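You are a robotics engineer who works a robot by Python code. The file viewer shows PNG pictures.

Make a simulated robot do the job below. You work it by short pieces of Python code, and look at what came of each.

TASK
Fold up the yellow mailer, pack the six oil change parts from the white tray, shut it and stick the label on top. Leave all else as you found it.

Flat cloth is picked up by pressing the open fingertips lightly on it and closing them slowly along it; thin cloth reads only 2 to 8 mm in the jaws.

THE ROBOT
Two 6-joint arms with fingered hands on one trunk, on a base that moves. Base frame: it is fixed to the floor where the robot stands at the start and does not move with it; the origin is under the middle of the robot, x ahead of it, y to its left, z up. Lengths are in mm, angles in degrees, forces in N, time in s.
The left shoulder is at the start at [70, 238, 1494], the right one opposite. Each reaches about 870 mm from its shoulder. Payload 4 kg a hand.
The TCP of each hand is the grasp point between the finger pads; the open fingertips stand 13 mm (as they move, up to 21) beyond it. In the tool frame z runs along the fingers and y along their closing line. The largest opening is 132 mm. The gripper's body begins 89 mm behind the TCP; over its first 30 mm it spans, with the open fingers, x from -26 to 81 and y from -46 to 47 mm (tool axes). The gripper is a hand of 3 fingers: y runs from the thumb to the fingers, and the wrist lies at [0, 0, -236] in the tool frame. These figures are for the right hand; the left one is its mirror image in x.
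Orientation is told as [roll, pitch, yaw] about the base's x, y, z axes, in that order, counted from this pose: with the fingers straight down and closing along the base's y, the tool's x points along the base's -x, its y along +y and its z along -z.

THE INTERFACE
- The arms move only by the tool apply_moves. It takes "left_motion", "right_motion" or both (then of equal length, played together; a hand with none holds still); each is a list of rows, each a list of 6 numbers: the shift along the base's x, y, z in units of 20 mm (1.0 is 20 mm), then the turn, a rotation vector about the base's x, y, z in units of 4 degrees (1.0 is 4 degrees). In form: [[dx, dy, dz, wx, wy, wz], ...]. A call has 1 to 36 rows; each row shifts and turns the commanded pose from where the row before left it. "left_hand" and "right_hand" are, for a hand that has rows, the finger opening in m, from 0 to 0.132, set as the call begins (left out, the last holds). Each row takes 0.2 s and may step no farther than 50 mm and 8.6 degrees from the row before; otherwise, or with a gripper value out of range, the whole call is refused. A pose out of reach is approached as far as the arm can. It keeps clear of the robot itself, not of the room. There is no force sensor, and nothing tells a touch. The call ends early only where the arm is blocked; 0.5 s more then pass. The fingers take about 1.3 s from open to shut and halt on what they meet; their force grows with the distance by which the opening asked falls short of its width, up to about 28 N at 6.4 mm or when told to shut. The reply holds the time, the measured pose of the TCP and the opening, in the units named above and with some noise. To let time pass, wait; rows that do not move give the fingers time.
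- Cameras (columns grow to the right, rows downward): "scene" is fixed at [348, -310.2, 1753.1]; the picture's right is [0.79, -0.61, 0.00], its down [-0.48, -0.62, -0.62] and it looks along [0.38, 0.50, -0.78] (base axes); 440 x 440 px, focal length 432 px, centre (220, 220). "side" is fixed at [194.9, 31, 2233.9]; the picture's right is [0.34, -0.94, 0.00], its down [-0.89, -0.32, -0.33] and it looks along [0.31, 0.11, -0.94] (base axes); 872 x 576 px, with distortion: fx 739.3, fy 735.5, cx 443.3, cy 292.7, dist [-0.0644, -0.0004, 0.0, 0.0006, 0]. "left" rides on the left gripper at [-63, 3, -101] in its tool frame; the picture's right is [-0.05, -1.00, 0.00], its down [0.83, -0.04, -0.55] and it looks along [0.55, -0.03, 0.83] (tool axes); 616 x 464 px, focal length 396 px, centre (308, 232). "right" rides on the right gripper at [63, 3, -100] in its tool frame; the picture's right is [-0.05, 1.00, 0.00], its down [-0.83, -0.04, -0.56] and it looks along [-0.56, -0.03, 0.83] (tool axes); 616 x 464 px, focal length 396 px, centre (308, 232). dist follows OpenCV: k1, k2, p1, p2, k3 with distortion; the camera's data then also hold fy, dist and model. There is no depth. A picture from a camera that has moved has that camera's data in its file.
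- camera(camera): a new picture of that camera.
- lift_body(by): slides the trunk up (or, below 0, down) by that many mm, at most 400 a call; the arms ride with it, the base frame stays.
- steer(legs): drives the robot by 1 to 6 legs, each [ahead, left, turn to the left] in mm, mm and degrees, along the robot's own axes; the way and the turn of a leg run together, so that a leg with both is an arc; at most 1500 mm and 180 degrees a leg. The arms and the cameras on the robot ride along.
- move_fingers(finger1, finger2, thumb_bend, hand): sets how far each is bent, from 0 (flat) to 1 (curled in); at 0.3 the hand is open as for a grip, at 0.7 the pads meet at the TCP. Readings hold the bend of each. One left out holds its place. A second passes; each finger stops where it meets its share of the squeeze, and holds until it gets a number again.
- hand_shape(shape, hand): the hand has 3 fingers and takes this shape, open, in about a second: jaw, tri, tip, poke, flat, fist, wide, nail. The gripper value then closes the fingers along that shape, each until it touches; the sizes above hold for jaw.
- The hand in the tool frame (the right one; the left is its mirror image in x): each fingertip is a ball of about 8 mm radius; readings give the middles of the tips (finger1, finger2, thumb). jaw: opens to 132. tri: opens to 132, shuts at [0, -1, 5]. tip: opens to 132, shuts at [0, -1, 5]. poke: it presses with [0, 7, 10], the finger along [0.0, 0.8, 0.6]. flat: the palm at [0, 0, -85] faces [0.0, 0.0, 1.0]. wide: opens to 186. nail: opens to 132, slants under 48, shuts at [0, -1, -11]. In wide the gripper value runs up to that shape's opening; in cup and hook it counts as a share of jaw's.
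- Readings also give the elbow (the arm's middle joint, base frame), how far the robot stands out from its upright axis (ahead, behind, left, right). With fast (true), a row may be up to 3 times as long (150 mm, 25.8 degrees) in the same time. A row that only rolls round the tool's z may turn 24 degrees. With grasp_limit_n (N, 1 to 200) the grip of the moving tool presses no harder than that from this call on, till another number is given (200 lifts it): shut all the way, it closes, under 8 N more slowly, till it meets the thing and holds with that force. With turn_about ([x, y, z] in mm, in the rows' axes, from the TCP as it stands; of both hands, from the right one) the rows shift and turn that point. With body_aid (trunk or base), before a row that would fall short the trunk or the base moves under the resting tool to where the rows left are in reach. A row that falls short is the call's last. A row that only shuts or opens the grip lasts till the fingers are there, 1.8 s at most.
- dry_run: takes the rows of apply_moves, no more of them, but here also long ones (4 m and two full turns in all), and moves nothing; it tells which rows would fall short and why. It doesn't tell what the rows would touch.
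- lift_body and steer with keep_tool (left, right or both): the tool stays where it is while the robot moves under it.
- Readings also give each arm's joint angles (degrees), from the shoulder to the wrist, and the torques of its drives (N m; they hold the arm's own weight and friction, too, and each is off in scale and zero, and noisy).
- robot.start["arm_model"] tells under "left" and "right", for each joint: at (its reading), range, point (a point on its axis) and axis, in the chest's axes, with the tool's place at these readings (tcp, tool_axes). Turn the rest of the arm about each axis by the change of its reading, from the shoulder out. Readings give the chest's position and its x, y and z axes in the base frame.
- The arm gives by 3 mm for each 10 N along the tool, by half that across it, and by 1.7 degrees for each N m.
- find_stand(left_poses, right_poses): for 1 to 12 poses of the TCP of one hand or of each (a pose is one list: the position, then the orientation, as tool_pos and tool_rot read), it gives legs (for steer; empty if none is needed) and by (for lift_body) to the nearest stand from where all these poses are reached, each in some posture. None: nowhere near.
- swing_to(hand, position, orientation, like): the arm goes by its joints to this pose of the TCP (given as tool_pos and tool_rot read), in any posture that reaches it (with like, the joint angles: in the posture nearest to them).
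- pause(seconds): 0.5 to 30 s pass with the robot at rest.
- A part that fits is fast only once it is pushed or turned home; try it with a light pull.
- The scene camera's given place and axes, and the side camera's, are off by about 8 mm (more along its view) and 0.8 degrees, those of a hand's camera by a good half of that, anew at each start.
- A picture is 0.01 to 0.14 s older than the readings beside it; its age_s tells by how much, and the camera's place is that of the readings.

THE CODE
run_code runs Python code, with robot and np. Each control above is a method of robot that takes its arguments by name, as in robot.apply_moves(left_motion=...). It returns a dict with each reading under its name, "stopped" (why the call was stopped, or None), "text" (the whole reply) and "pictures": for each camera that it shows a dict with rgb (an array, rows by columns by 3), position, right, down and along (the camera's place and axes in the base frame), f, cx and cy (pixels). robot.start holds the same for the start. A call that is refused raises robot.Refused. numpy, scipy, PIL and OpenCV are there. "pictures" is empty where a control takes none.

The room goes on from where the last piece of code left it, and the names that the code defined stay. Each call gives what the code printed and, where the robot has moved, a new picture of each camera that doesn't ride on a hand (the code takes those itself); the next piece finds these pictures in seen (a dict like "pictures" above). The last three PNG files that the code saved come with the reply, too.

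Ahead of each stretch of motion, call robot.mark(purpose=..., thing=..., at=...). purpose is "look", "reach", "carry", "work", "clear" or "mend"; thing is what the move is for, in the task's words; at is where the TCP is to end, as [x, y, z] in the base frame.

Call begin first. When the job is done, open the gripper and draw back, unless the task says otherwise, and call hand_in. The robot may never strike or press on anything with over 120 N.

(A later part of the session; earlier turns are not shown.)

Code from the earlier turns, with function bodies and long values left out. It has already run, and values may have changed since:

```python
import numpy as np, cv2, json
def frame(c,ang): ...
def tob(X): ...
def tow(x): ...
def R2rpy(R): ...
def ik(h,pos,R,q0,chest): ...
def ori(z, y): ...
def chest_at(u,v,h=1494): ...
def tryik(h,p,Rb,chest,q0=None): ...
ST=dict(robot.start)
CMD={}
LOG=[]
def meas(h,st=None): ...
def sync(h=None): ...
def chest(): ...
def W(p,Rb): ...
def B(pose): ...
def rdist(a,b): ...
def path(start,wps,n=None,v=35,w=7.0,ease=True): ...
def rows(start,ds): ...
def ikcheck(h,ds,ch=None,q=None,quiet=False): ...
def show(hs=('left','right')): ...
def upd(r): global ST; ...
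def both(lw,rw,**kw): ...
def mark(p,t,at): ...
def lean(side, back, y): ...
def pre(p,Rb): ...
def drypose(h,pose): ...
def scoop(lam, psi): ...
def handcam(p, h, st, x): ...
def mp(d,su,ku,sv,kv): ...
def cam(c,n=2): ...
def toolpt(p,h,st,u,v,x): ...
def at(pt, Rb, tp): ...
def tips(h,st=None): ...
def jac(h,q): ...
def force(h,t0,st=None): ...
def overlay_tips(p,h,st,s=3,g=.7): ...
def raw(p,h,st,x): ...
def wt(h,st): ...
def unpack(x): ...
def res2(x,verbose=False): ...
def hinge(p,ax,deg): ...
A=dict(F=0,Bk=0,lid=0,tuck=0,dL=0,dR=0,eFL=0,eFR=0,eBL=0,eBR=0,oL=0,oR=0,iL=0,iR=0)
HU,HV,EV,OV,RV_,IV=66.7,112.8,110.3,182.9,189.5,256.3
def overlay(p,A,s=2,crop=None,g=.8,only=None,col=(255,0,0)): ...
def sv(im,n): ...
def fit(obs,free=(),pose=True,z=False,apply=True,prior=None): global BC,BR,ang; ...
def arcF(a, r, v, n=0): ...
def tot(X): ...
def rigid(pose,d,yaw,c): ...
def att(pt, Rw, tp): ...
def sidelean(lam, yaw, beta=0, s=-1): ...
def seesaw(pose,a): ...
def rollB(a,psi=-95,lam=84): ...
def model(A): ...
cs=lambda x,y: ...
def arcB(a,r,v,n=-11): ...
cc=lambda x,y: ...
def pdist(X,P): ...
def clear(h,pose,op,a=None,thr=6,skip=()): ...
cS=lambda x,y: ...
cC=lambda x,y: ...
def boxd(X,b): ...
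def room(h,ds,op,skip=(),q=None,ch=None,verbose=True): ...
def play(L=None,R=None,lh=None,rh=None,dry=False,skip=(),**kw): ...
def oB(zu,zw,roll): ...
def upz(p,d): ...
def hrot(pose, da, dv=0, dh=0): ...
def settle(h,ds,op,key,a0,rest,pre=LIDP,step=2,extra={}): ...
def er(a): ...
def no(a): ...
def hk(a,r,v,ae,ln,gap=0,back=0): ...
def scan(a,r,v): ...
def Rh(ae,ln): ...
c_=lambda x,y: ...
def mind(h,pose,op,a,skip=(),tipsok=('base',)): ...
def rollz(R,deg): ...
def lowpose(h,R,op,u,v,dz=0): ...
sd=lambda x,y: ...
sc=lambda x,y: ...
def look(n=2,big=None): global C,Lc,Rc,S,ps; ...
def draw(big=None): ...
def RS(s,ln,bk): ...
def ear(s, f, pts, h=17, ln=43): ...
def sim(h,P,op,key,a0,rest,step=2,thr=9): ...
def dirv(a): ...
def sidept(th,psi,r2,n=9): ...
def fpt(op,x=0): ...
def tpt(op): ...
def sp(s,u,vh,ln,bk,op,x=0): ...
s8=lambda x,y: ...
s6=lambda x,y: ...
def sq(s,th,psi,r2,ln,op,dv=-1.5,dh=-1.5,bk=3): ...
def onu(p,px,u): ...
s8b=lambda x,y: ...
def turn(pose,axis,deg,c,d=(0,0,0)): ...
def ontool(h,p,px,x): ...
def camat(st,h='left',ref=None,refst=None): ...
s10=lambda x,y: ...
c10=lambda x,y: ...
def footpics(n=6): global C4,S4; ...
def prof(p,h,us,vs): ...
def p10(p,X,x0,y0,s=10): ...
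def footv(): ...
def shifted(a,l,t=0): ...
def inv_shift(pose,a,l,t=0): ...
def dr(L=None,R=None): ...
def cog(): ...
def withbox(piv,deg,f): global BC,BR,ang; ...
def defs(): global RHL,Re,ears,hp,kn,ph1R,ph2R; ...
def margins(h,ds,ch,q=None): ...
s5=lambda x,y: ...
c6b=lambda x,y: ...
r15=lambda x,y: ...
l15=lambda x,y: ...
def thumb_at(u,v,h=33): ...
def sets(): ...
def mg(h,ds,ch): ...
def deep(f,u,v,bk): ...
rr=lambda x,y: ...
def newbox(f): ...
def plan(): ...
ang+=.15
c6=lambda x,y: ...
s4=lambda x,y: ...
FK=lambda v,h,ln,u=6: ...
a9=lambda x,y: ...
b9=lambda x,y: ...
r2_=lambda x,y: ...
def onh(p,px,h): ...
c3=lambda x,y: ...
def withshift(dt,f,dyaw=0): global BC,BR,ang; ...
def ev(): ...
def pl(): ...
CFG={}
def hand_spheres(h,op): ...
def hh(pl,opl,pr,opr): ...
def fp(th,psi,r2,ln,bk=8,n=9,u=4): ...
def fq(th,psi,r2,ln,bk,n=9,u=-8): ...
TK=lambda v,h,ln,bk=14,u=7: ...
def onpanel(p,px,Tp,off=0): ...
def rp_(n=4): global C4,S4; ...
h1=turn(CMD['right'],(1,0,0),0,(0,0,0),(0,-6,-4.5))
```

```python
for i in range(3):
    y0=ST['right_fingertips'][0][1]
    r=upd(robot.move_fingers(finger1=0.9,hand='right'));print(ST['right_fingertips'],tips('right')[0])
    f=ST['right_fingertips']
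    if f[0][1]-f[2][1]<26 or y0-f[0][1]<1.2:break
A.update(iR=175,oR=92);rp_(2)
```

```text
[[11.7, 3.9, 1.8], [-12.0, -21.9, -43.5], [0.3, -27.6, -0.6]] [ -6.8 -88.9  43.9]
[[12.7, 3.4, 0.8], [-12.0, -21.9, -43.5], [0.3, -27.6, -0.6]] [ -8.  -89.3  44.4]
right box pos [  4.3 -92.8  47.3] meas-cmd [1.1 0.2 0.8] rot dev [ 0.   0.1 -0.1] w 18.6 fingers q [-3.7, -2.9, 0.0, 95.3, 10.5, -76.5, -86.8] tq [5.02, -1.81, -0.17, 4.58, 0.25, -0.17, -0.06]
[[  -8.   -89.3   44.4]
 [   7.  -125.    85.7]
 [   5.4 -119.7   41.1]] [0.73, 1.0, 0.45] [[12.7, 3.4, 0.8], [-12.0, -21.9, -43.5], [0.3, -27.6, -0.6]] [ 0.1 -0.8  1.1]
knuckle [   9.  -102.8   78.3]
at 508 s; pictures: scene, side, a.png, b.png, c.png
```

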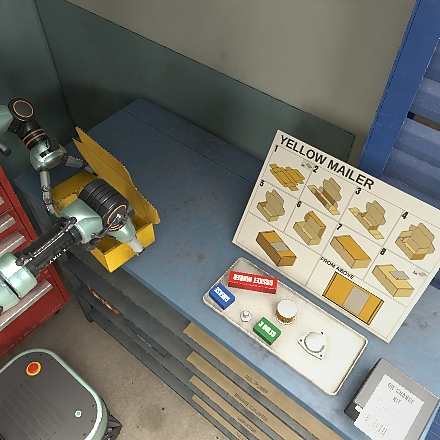

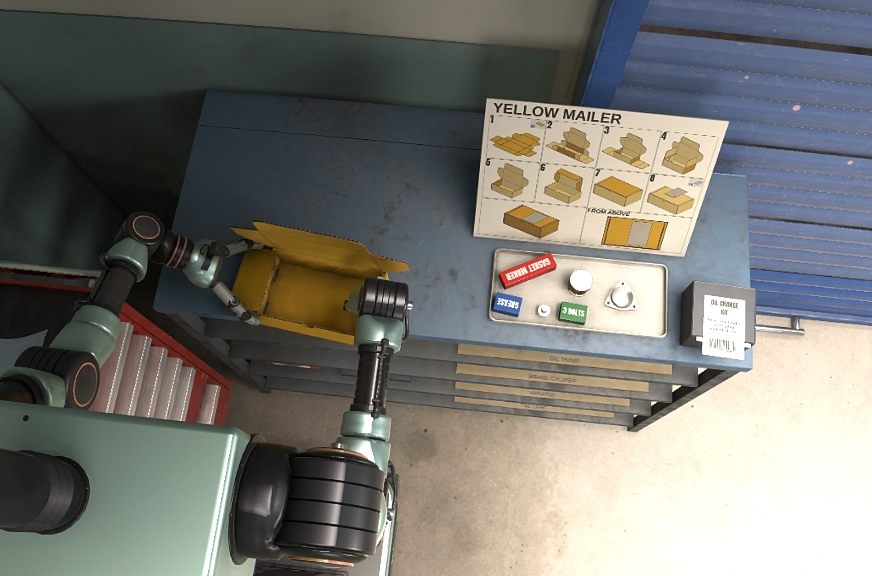

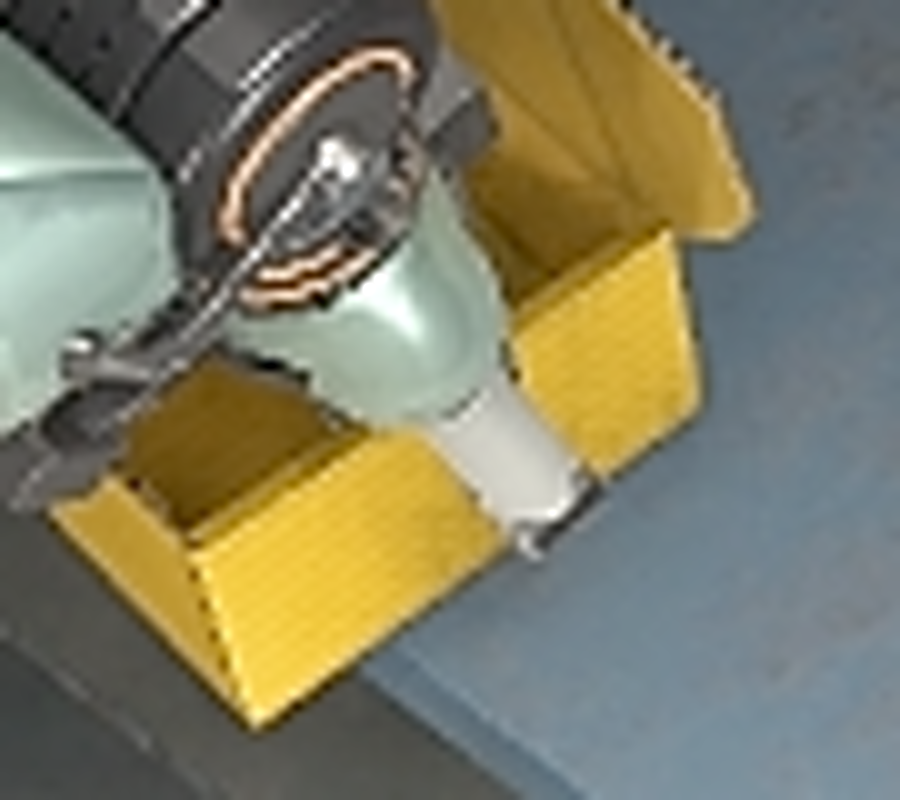

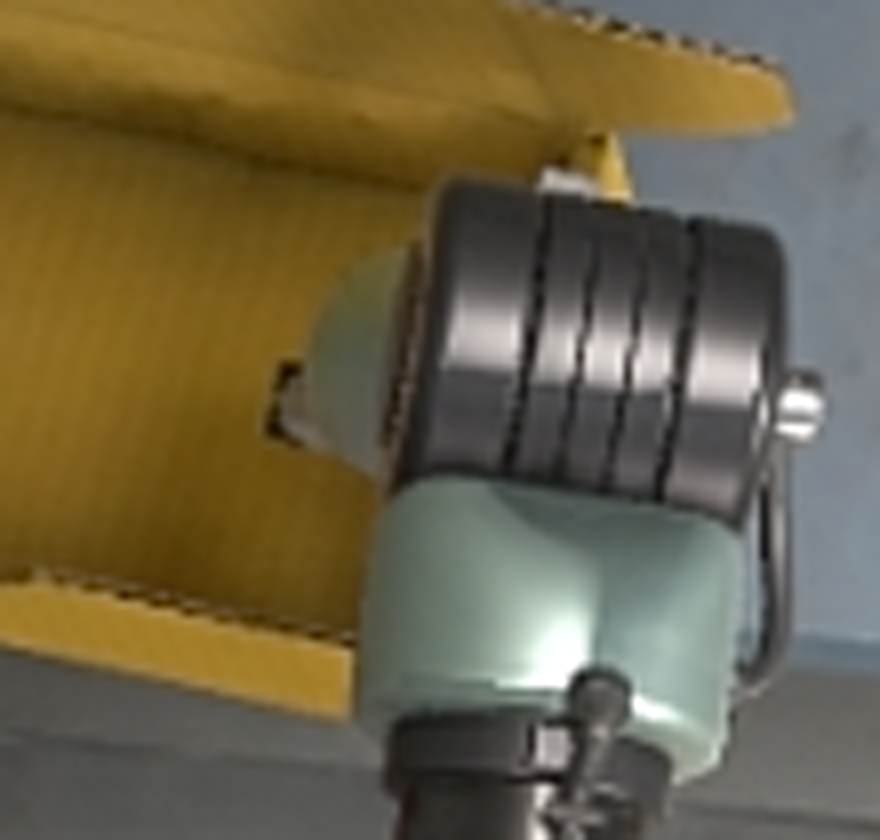

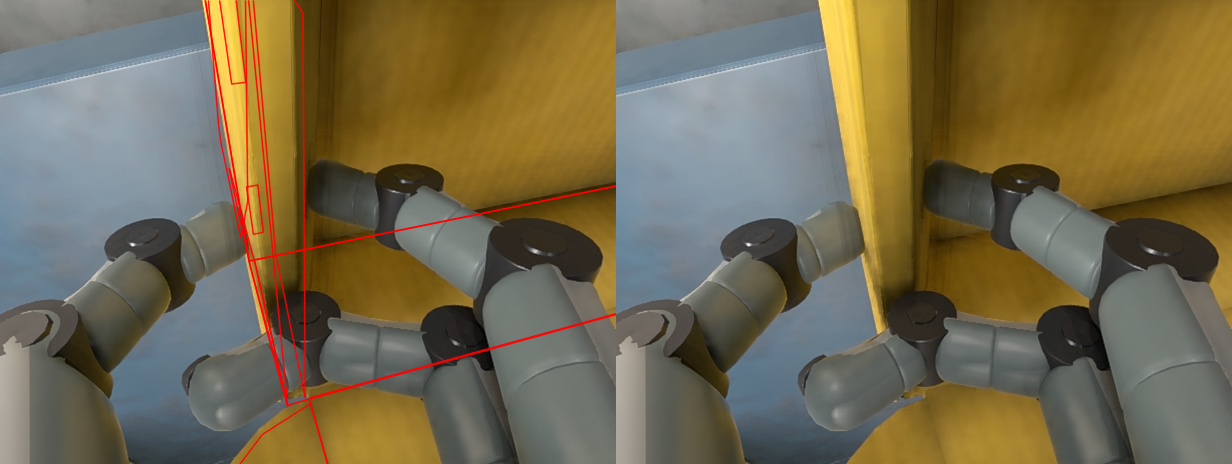

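```python
for i,l in enumerate(LOG):
    if not 108<=i<=161: continue
    lf=np.array(l['left_fingertips']).round(0).astype(int);rf=np.array(l['right_fingertips']).round(0).astype(int)
    print(i,'L',l['left_shape'],round(float(tob(meas('left',l)[0])[2])),lf[:,1:].tolist(),'R',l['right_shape'],round(float(tob(meas('right',l)[0])[2])),rf[:,1].tolist())
print(OV,RV_,IV,HV,EV)
```

```text
108 L fingers 40 [[22, 2], [-20, -45], [-30, 0]] R wide 33 [34, 33, -34]
109 L fingers 40 [[23, 3], [-20, -45], [-30, 0]] R wide 31 [34, 33, -34]
110 L fingers 109 [[21, 5], [-20, -45], [-30, 0]] R wide 37 [34, 33, -34]
111 L jaw 105 [[30, 5], [32, 5], [-30, 4]] R wide 33 [67, 67, -69]
112 L jaw 106 [[30, 5], [32, 5], [-30, 4]] R wide 33 [67, 67, -69]
113 L jaw 22 [[8, 5], [14, 5], [-14, 4]] R wide 34 [67, 67, -69]
114 L jaw 19 [[1, 4], [3, 2], [-1, 1]] R wide 33 [67, 67, -69]
115 L jaw 19 [[0, 5], [3, 2], [0, 1]] R wide 33 [68, 67, -69]
116 L jaw 17 [[0, 5], [-3, -2], [1, 1]] R wide 32 [44, 45, -44]
117 L jaw 26 [[0, 3], [-6, -1], [0, 0]] R wide 31 [50, 50, -51]
118 L jaw 25 [[0, 3], [-6, -1], [0, 0]] R wide 31 [50, 50, -51]
119 L jaw 25 [[0, 3], [-6, -1], [0, 0]] R wide 30 [50, 50, -51]
120 L jaw 14 [[0, 3], [-7, -3], [2, 0]] R wide 37 [50, 50, -51]
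121 L jaw 14 [[0, 3], [-7, -4], [2, 0]] R wide 30 [8, 5, -31]
122 L jaw 15 [[0, 3], [-9, -5], [2, 0]] R wide 36 [0, 0, -3]
123 L jaw 14 [[0, 3], [-9, -5], [2, 0]] R wide 18 [-1, -1, -2]
124 L jaw 15 [[0, 3], [-9, -5], [2, 0]] R wide 16 [-1, -1, -2]
125 L jaw 15 [[0, 3], [-9, -5], [2, 0]] R wide 19 [-1, -1, -2]
126 L jaw 15 [[0, 3], [-9, -5], [2, 0]] R wide 15 [-1, -1, -2]
127 L jaw 14 [[0, 3], [-9, -5], [2, 0]] R wide 19 [-1, -1, -2]
128 L jaw 14 [[0, 3], [-9, -5], [2, 0]] R wide 19 [-1, -1, -2]
129 L jaw 14 [[0, 3], [-9, -5], [2, 0]] R wide 48 [-1, -1, -2]
130 L jaw 14 [[0, 3], [-9, -5], [2, 0]] R wide 44 [98, 96, -97]
131 L jaw 14 [[0, 3], [-9, -5], [2, 0]] R wide 37 [98, 96, -97]
132 L jaw 14 [[0, 3], [-9, -5], [2, 0]] R wide 39 [98, 96, -97]
133 L jaw 14 [[0, 3], [-9, -5], [2, 0]] R fingers 40 [73, 96, -77]
134 L jaw 14 [[0, 3], [-9, -5], [2, 0]] R fingers 37 [73, 96, -78]
135 L jaw 123 [[0, 4], [-6, -1], [2, 1]] R fingers 38 [74, 96, -78]
136 L jaw 123 [[53, 6], [52, 5], [-54, 3]] R fingers 38 [74, 96, -78]
137 L fingers 123 [[41, 5], [-5, -10], [-74, 4]] R fingers 38 [74, 96, -78]
138 L fingers 123 [[41, 5], [-22, -44], [-84, 0]] R fingers 38 [79, 96, -78]
139 L fingers 123 [[69, 6], [-22, -44], [-84, 0]] R fingers 38 [79, 96, -78]
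140 L fingers 59 [[71, 6], [-22, -44], [-84, 0]] R fingers 38 [79, 96, -78]
141 L fingers 60 [[71, 6], [-22, -44], [-54, 11]] R fingers 38 [79, 96, -78]
142 L fingers 60 [[71, 6], [-22, -44], [-51, 10]] R fingers 38 [79, 96, -78]
143 L fingers 56 [[71, 6], [-22, -44], [-44, 13]] R fingers 38 [78, 96, -78]
144 L fingers 56 [[71, 6], [-22, -44], [-56, 7]] R fingers 38 [78, 96, -78]
145 L fingers 59 [[71, 6], [-22, -44], [-56, 7]] R fingers 38 [79, 96, -78]
146 L fingers 59 [[71, 6], [-22, -44], [-37, 7]] R fingers 38 [82, 96, -78]
147 L fingers 59 [[71, 6], [-22, -44], [-28, 2]] R fingers 38 [93, 96, -78]
148 L fingers 59 [[71, 6], [-22, -44], [-20, -7]] R fingers 38 [93, 96, -77]
149 L fingers 59 [[68, 6], [-22, -44], [-19, -11]] R fingers 40 [93, 96, -66]
150 L fingers 59 [[93, -5], [-22, -44], [-21, -7]] R fingers 40 [93, 96, -57]
151 L fingers 59 [[93, -5], [-22, -44], [-17, -9]] R fingers 40 [77, 96, -42]
152 L fingers 131 [[93, -5], [-22, -44], [-16, -9]] R wide 42 [96, 96, -97]
153 L jaw 126 [[30, 6], [28, 6], [-47, 4]] R wide 40 [96, 96, -97]
154 L jaw 67 [[0, 3], [0, 3], [-2, 1]] R wide 38 [96, 96, -97]
155 L jaw 17 [[0, 3], [-5, -2], [0, 0]] R wide 39 [96, 96, -97]
156 L jaw 17 [[0, 3], [-5, -2], [0, 0]] R fingers 39 [72, 96, -79]
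157 L jaw 77 [[-1, 3], [-5, 1], [0, 0]] R fingers 39 [72, 96, -79]
158 L jaw 110 [[24, 5], [24, 6], [-25, 4]] R fingers 38 [72, 96, -79]
159 L fingers 110 [[67, 6], [-20, -22], [-25, 4]] R fingers 38 [72, 96, -79]
160 L fingers 52 [[80, 3], [-20, -44], [-30, 5]] R fingers 37 [72, 96, -79]
161 L fingers 52 [[80, 3], [-20, -44], [-31, 4]] R fingers 39 [72, 96, -79]
182.9 189.5 256.3 112.8 110.3
at 508 s; pictures: none, as the robot has not moved
```

```python
Rq=RS(-1,15,14)
u1=at((7,-120.5,60),Rq,(0,-42,5));p,R=B(u1);print(p,[(p+R@np.array(t)).round() for t in((12,20,7),(-12,-21,-19),(-12,-12,-9),(-12,7,2))],margins('right',[u1],chest()))
print([margins('right',[W((4,-109,h),RS(-1,ln,bk)) for h in(45,30,19)],chest()) for ln,bk in((15,14),(12,10),(10,8),(12,5))])
mark('mend','right inner wall of the mailer',u1[0])
r=upd(robot.move_fingers(finger1=0.64,thumb_bend=0.5,hand='right'));print(ST['right_fingertips'],ST['right_bend'],tips('right'))
A.update(oR=88,iR=135);look(2)
```

```text
[  3.3 -81.1  74.9] [array([ -8., -60.,  70.]), array([  12., -106.,   91.]), array([ 14., -95.,  83.]), array([ 15., -74.,  78.])] [np.float64(3.8)]
[[np.float64(9.1), np.float64(9.1), np.float64(9.2)], [np.float64(7.6), np.float64(7.6), np.float64(7.7)], [np.float64(6.4), np.float64(6.6), np.float64(6.7)], [np.float64(8.1), np.float64(8.2), np.float64(8.2)]]
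[[11.5, 20.7, 6.1], [-12.0, -21.9, -43.5], [-0.1, -35.4, -0.8]] [0.62, 1.0, 0.43] [[  -8.1  -71.5   43.8]
 [   5.6 -125.3   85.6]
 [   4.8 -127.6   39.3]]
at 509 s; pictures: scene, side, a.png, b.png, c.png
```

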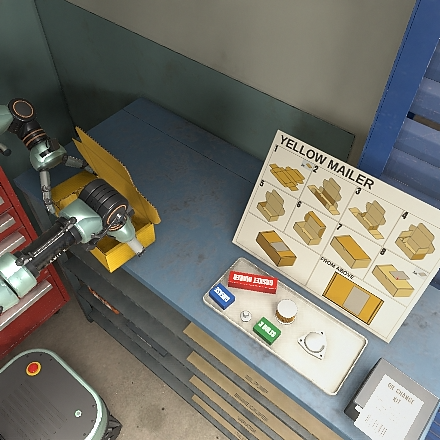

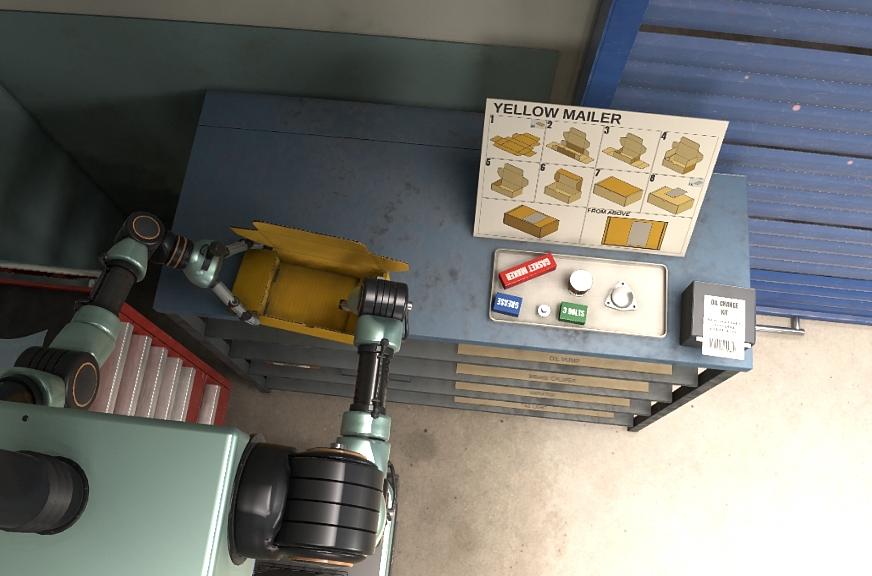

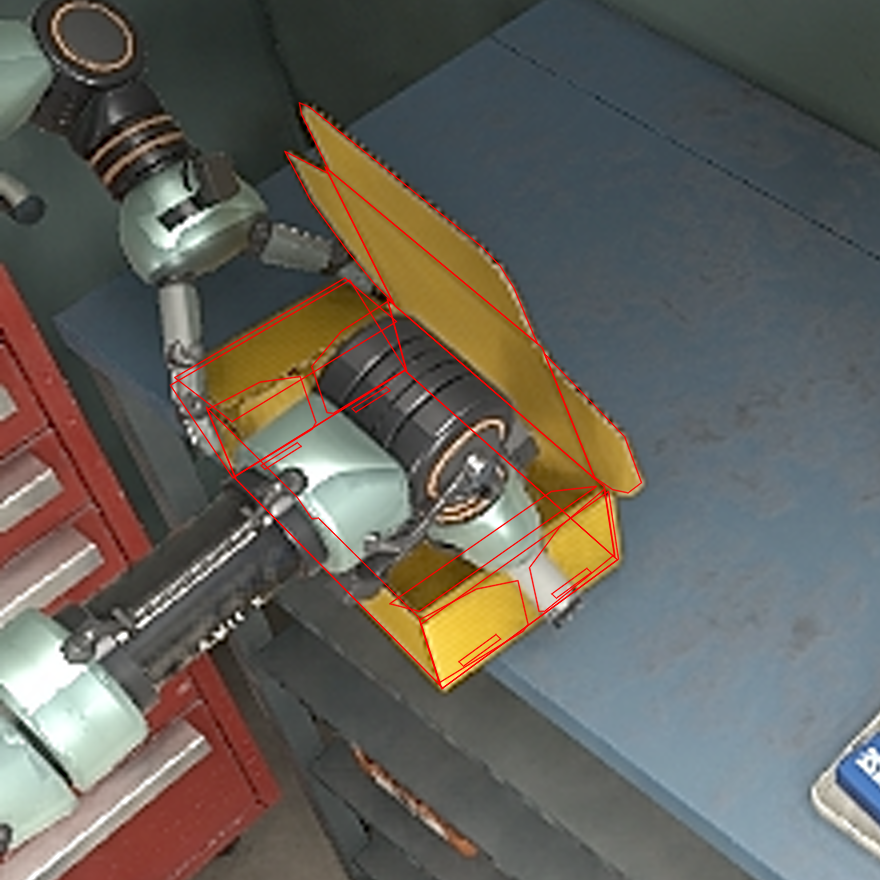

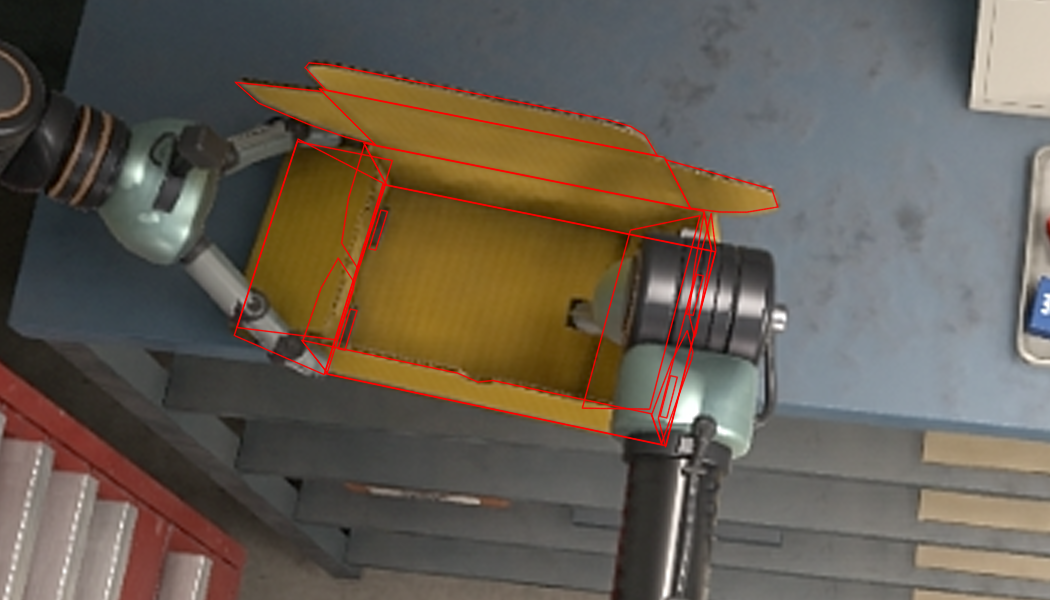

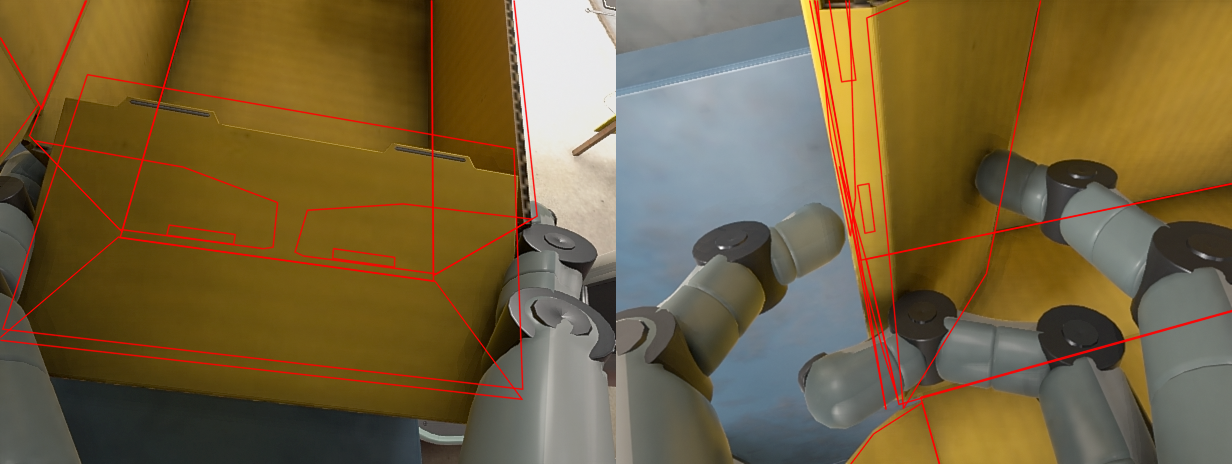

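```python
r=upd(robot.move_fingers(thumb_bend=0.43,hand='right'));print(ST['right_fingertips'],ST['right_bend'])
T_=np.array(ST['right_fingertips'][2])
u1=at((7,-121,55),Rq,T_);p,R=B(u1);print(p,[(p+R@np.array(t)).round() for t in((12,20,7),(-12,-21,-19),(-12,-12,-9),(-12,7,2))],margins('right',[u1],chest()))
if margins('right',[u1],chest())[0]>0:
    play(R=path(CMD['right'],[u1],v=9))
    A.update(oR=90,iR=112);print(tips('right'));look(2)
```

```text
[[11.9, 17.4, 5.8], [-12.0, -21.9, -43.5], [0.4, -45.7, 2.3]] [0.63, 1.0, 0.39]
[  4.1 -77.3  68.4] [array([ -7., -56.,  64.]), array([  13., -102.,   84.]), array([ 14., -91.,  77.]), array([ 16., -70.,  71.])] [np.float64(3.3)]
[[  -7.5  -61.2   65.9]
 [   6.6 -110.6  107.2]
 [   6.3 -124.    58.1]]
at 512 s; pictures: scene, side, a.png, b.png, c.png
```

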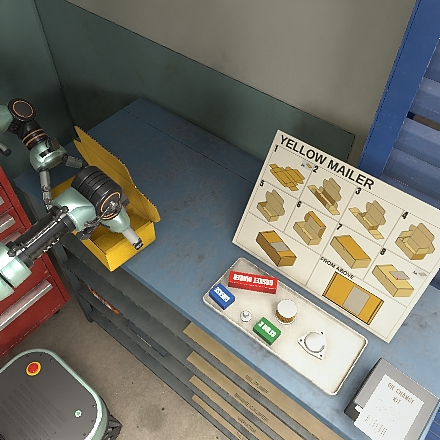

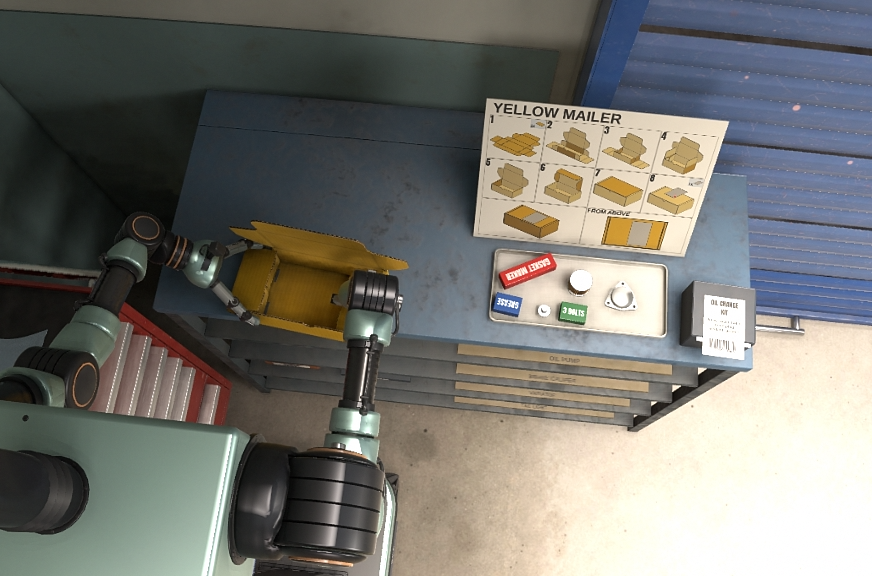

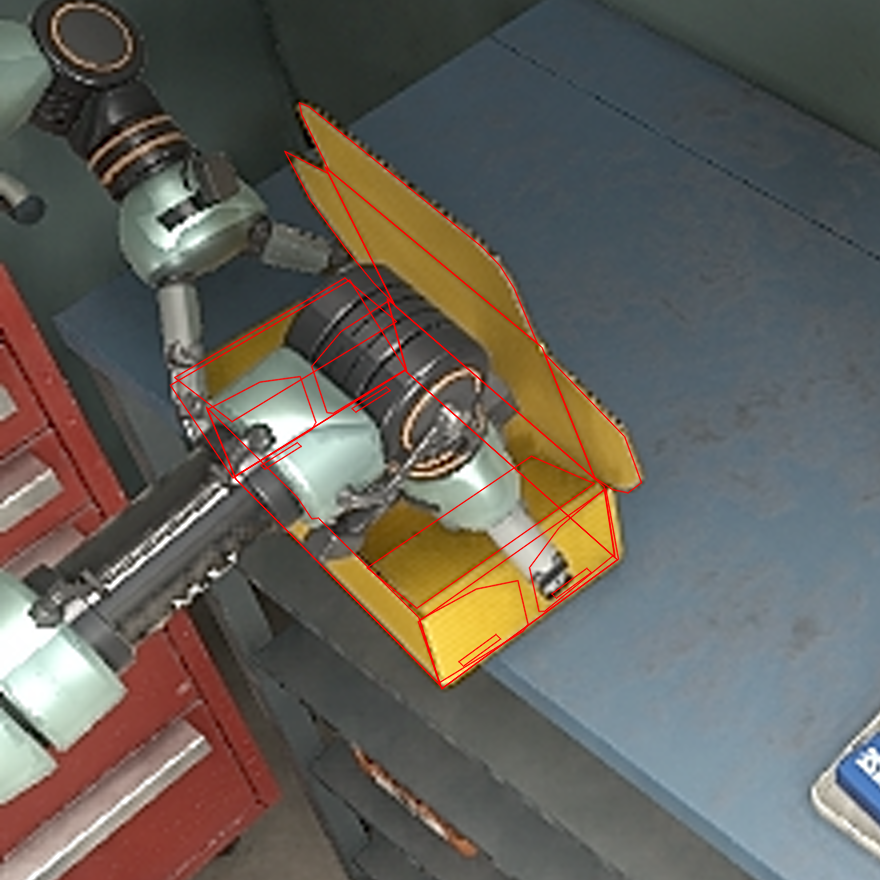

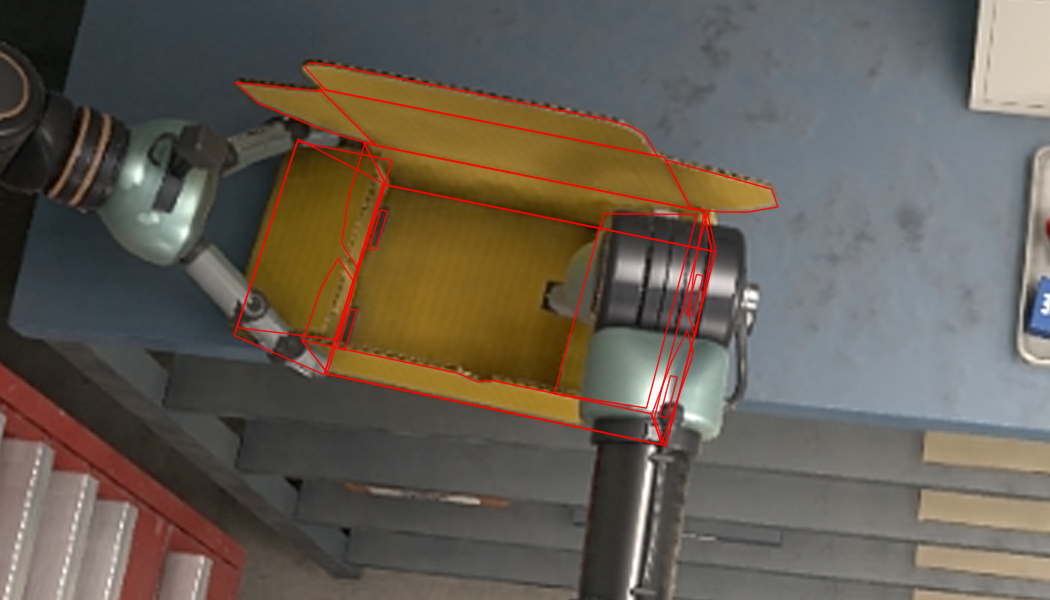

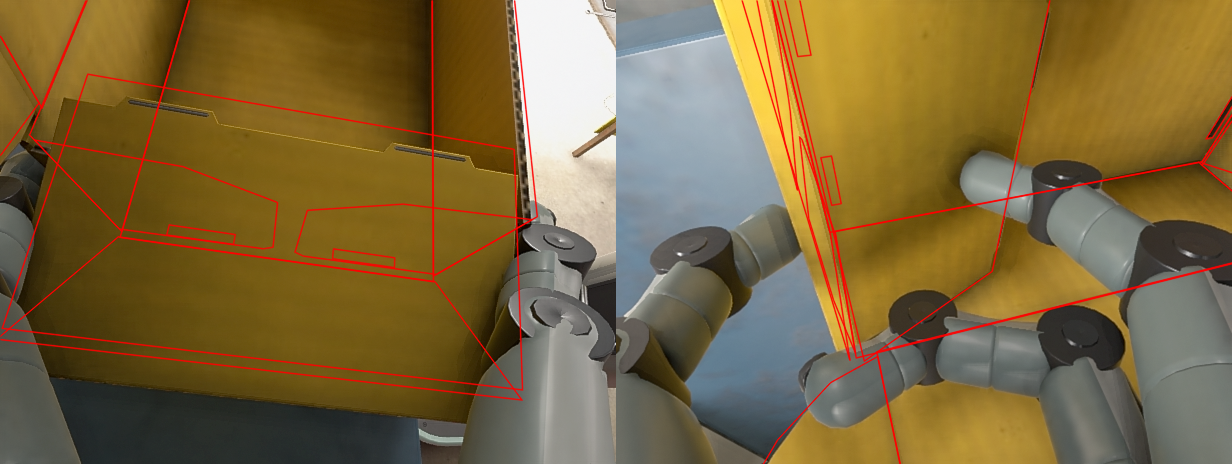

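```python
r=upd(robot.move_fingers(finger2=0.65,hand='right'));print(ST['right_fingertips'],ST['right_bend'],tips('right'))
show();look(2)
```

```text
[[12.1, 15.2, 5.2], [-12.4, 3.2, -8.0], [-0.1, -45.6, -0.4]] [0.66, 0.76, 0.42] [[  -7.8  -62.3   65.2]
 [  13.6  -77.3   80.5]
 [   6.2 -122.6   58.5]]
left box pos [ -1.5 112.6  47.9] meas-cmd [ 0.1 -0.5  3.4] rot dev [ 0.2  0.3 -0.3] w 137.3 fingers q [20.3, -1.1, 0.0, 50.0, 53.1, -82.5, -12.4] tq [7.7, -0.9, -0.09, 3.93, -0.34, 0.52, -0.06]
right box pos [  3.6 -78.4  69.2] meas-cmd [-0.5 -1.   0.8] rot dev [ 0.   0.1 -0.2] w 47.6 fingers q [-3.3, -5.8, 0.0, 98.8, 7.5, -80.4, -86.6] tq [7.18, -2.45, -0.18, 5.16, 0.27, 0.48, -0.08]
at 513 s; pictures: scene, side, a.png, b.png, c.png
```

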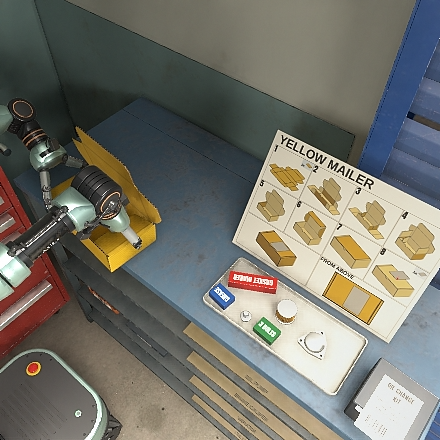

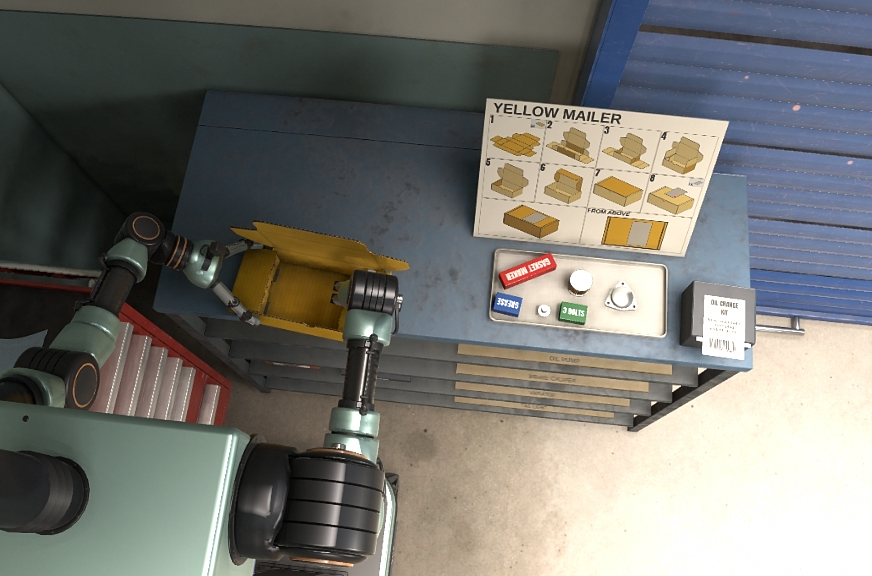

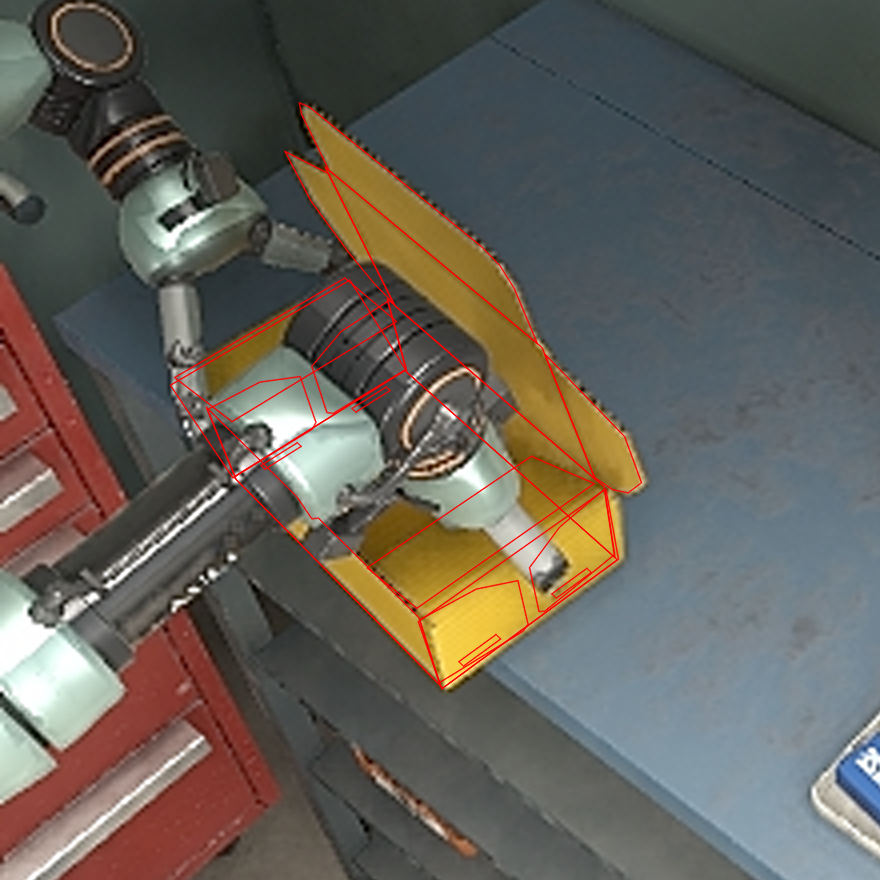

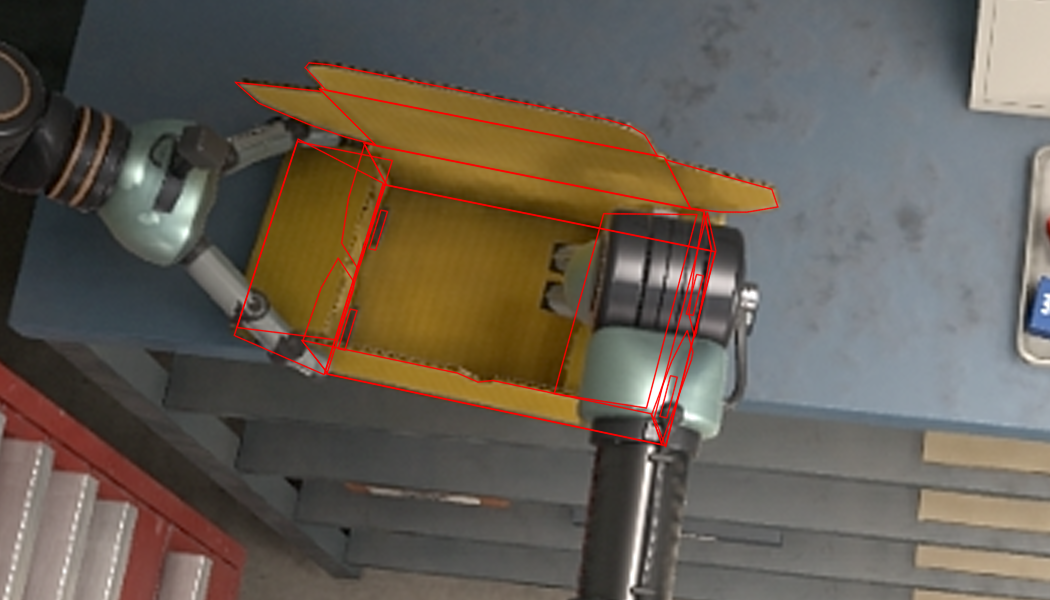

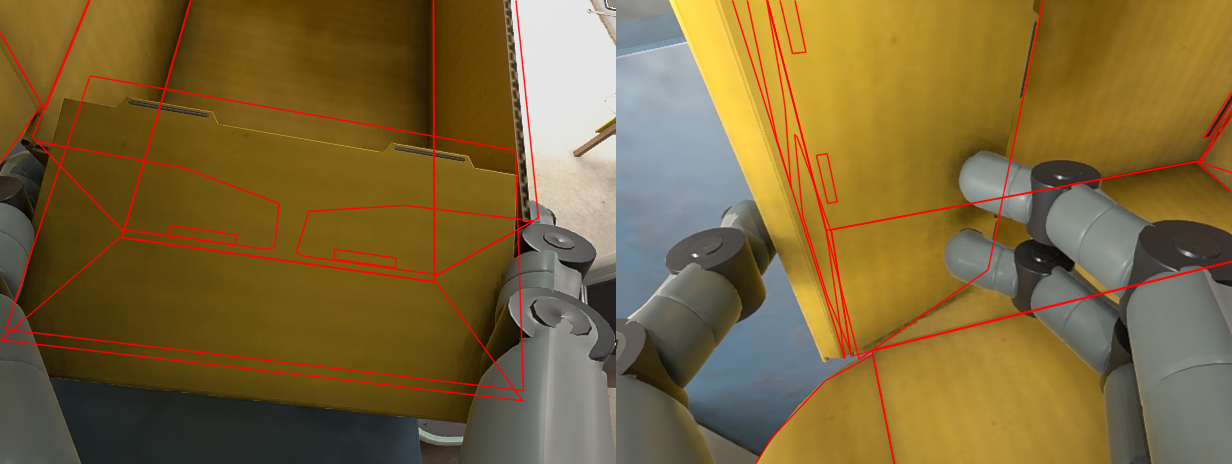

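```python
r=upd(robot.pause(seconds=0.5));print(ST['right_fingertips'],ST['right_bend'],tips('right'))
CFG.clear();A.update(oR=86,iR=112);show();look(2)
```

```text
[[12.1, 15.2, 5.2], [-11.9, 15.9, 5.2], [-0.1, -54.5, 4.1]] [0.66, 0.65, 0.45] [[  -7.7  -62.    65.2]
 [  15.6  -61.4   71.1]
 [   8.  -129.8   52. ]]
left box pos [ -1.5 112.6  47.8] meas-cmd [ 0.1 -0.5  3.3] rot dev [ 0.2  0.3 -0.3] w 137.1 fingers q [20.3, -1.1, 0.0, 50.1, 53.0, -82.5, -12.3] tq [8.06, -0.6, -0.18, 3.64, -0.22, 0.46, -0.11]
right box pos [  3.7 -78.1  69.2] meas-cmd [-0.3 -0.7  0.8] rot dev [ 0.1  0.1 -0.1] w 55.5 fingers q [-3.3, -5.8, 0.0, 98.8, 7.6, -80.4, -86.6] tq [6.0, -1.51, -0.18, 5.43, 0.05, 0.25, -0.04]
at 514 s; pictures: scene, side, a.png, b.png, c.png
```

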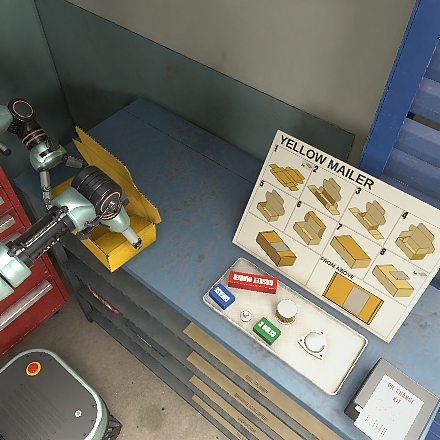

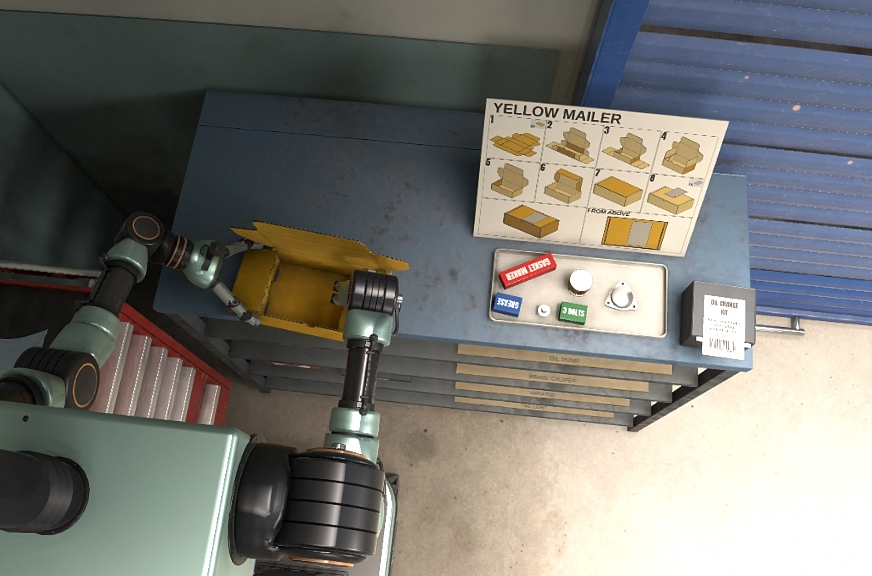

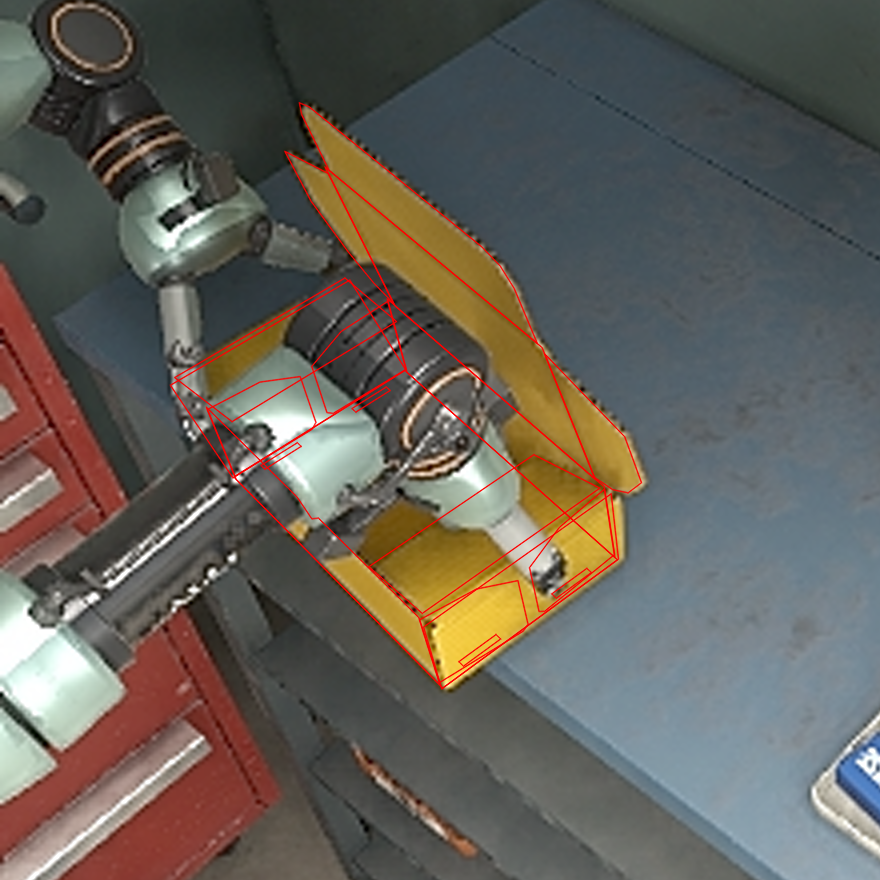

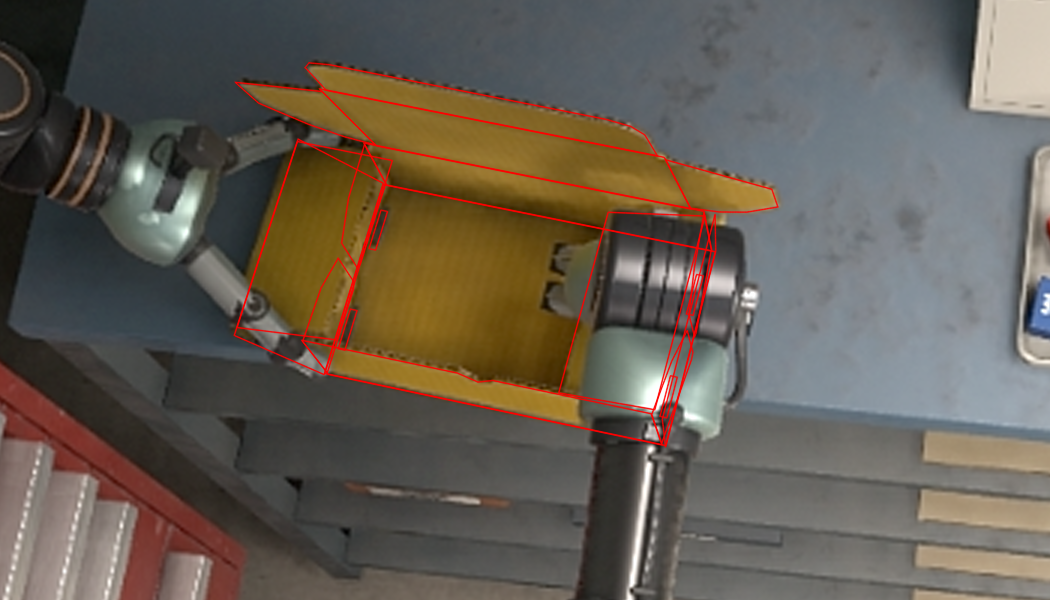

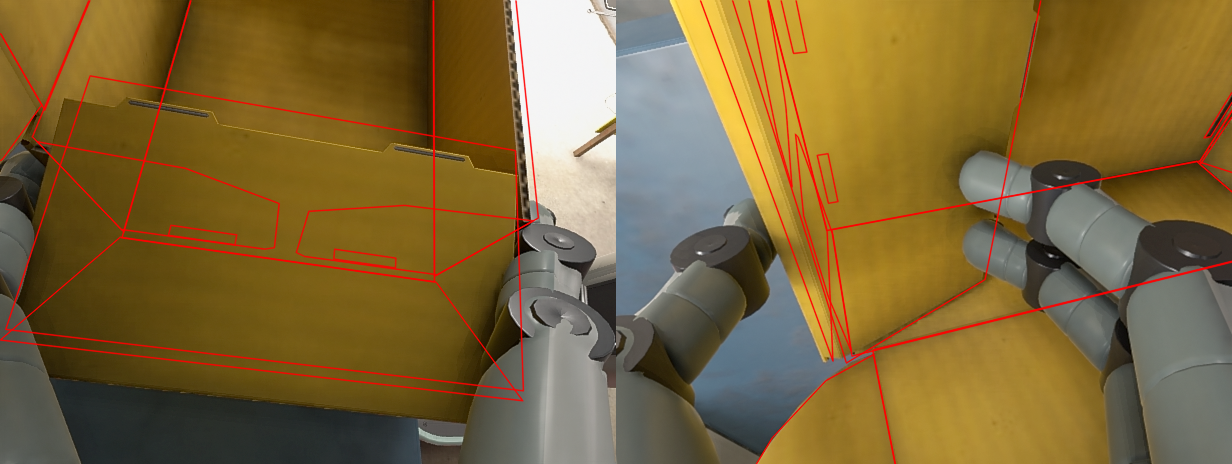

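```python
BC,BR=frame(tow((0.7,-1.3,0)),ang)
T2=(0,-20,4)
DK=lambda v,h,ln=14,bk=11:at((3,v,h),RS(-1,ln,bk),T2)
wp=[DK(-120,56,15,13),DK(-120.5,36),DK(-121,12,13,9)]
for d in wp:
    p,R=B(d);print(p,(p+R@np.array((12,19,5))).round(),(p+R@np.array((-12,19,5))).round(),margins('right',[d],chest()),clear('right',d,22,{'oR':90,'iR':150},thr=3))
P1=path(CMD['right'],[wp[0]],n=3,ease=False)
mark('work','yellow mailer: press the right inner wall against the ears',wp[-1][0])
play(R=P1,rh=22,grasp_limit_n=20);print(ST['right_fingertips'],tips('right'));A.update(oR=90,iR=130);show();look(2)
```

```text
[   1.  -101.7   64.7] [-11. -82.  62.] [ 13. -82.  67.] [np.float64(8.1)] ['eFR:Ttip -0', 'eBR:Ttip -4', 'oR:Ttip -4']
[   1.4 -102.    44.5] [-10. -82.  42.] [ 13. -82.  46.] [np.float64(7.8)] ['eFR:Ttip -2', 'eBR:Ttip -5', 'oR:Ttip -3', 'iR:Atip -4']
[   1.7 -102.4   20.2] [-10. -83.  18.] [ 14. -83.  21.] [np.float64(7.6)] ['eFR:Ttip -1', 'eBR:Ttip -4', 'oR:Ttip -3', 'iR:A2 -10']
[[12.1, 12.7, 3.4], [-12.4, 13.7, 3.9], [-0.1, -44.4, 4.6]] [[ -10.1  -90.2   62.7]
 [  13.8  -89.1   68. ]
 [   5.4 -145.    50.1]]
left box pos [ -3.6 113.8  44.9] meas-cmd [-0.9 -0.5  0.4] rot dev [ 0.1  0.2 -0.3] w 130.9 fingers q [20.2, -1.2, 0.0, 49.6, 53.2, -82.3, -12.8] tq [9.94, -0.34, -0.11, 5.47, 0.53, 0.25, -0.02]
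right box pos [   1.7 -103.3   65.4] meas-cmd [ 0.7 -1.6  0.7] rot dev [0.2 0.  0.1] w 43.5 wide q [-3.8, -0.8, 0.0, 99.1, 12.6, -80.9, -85.6] tq [6.51, 0.66, -0.15, 4.71, -0.12, 0.16, -0.02]
at 516 s; pictures: scene, side, a.png, b.png, c.png
```

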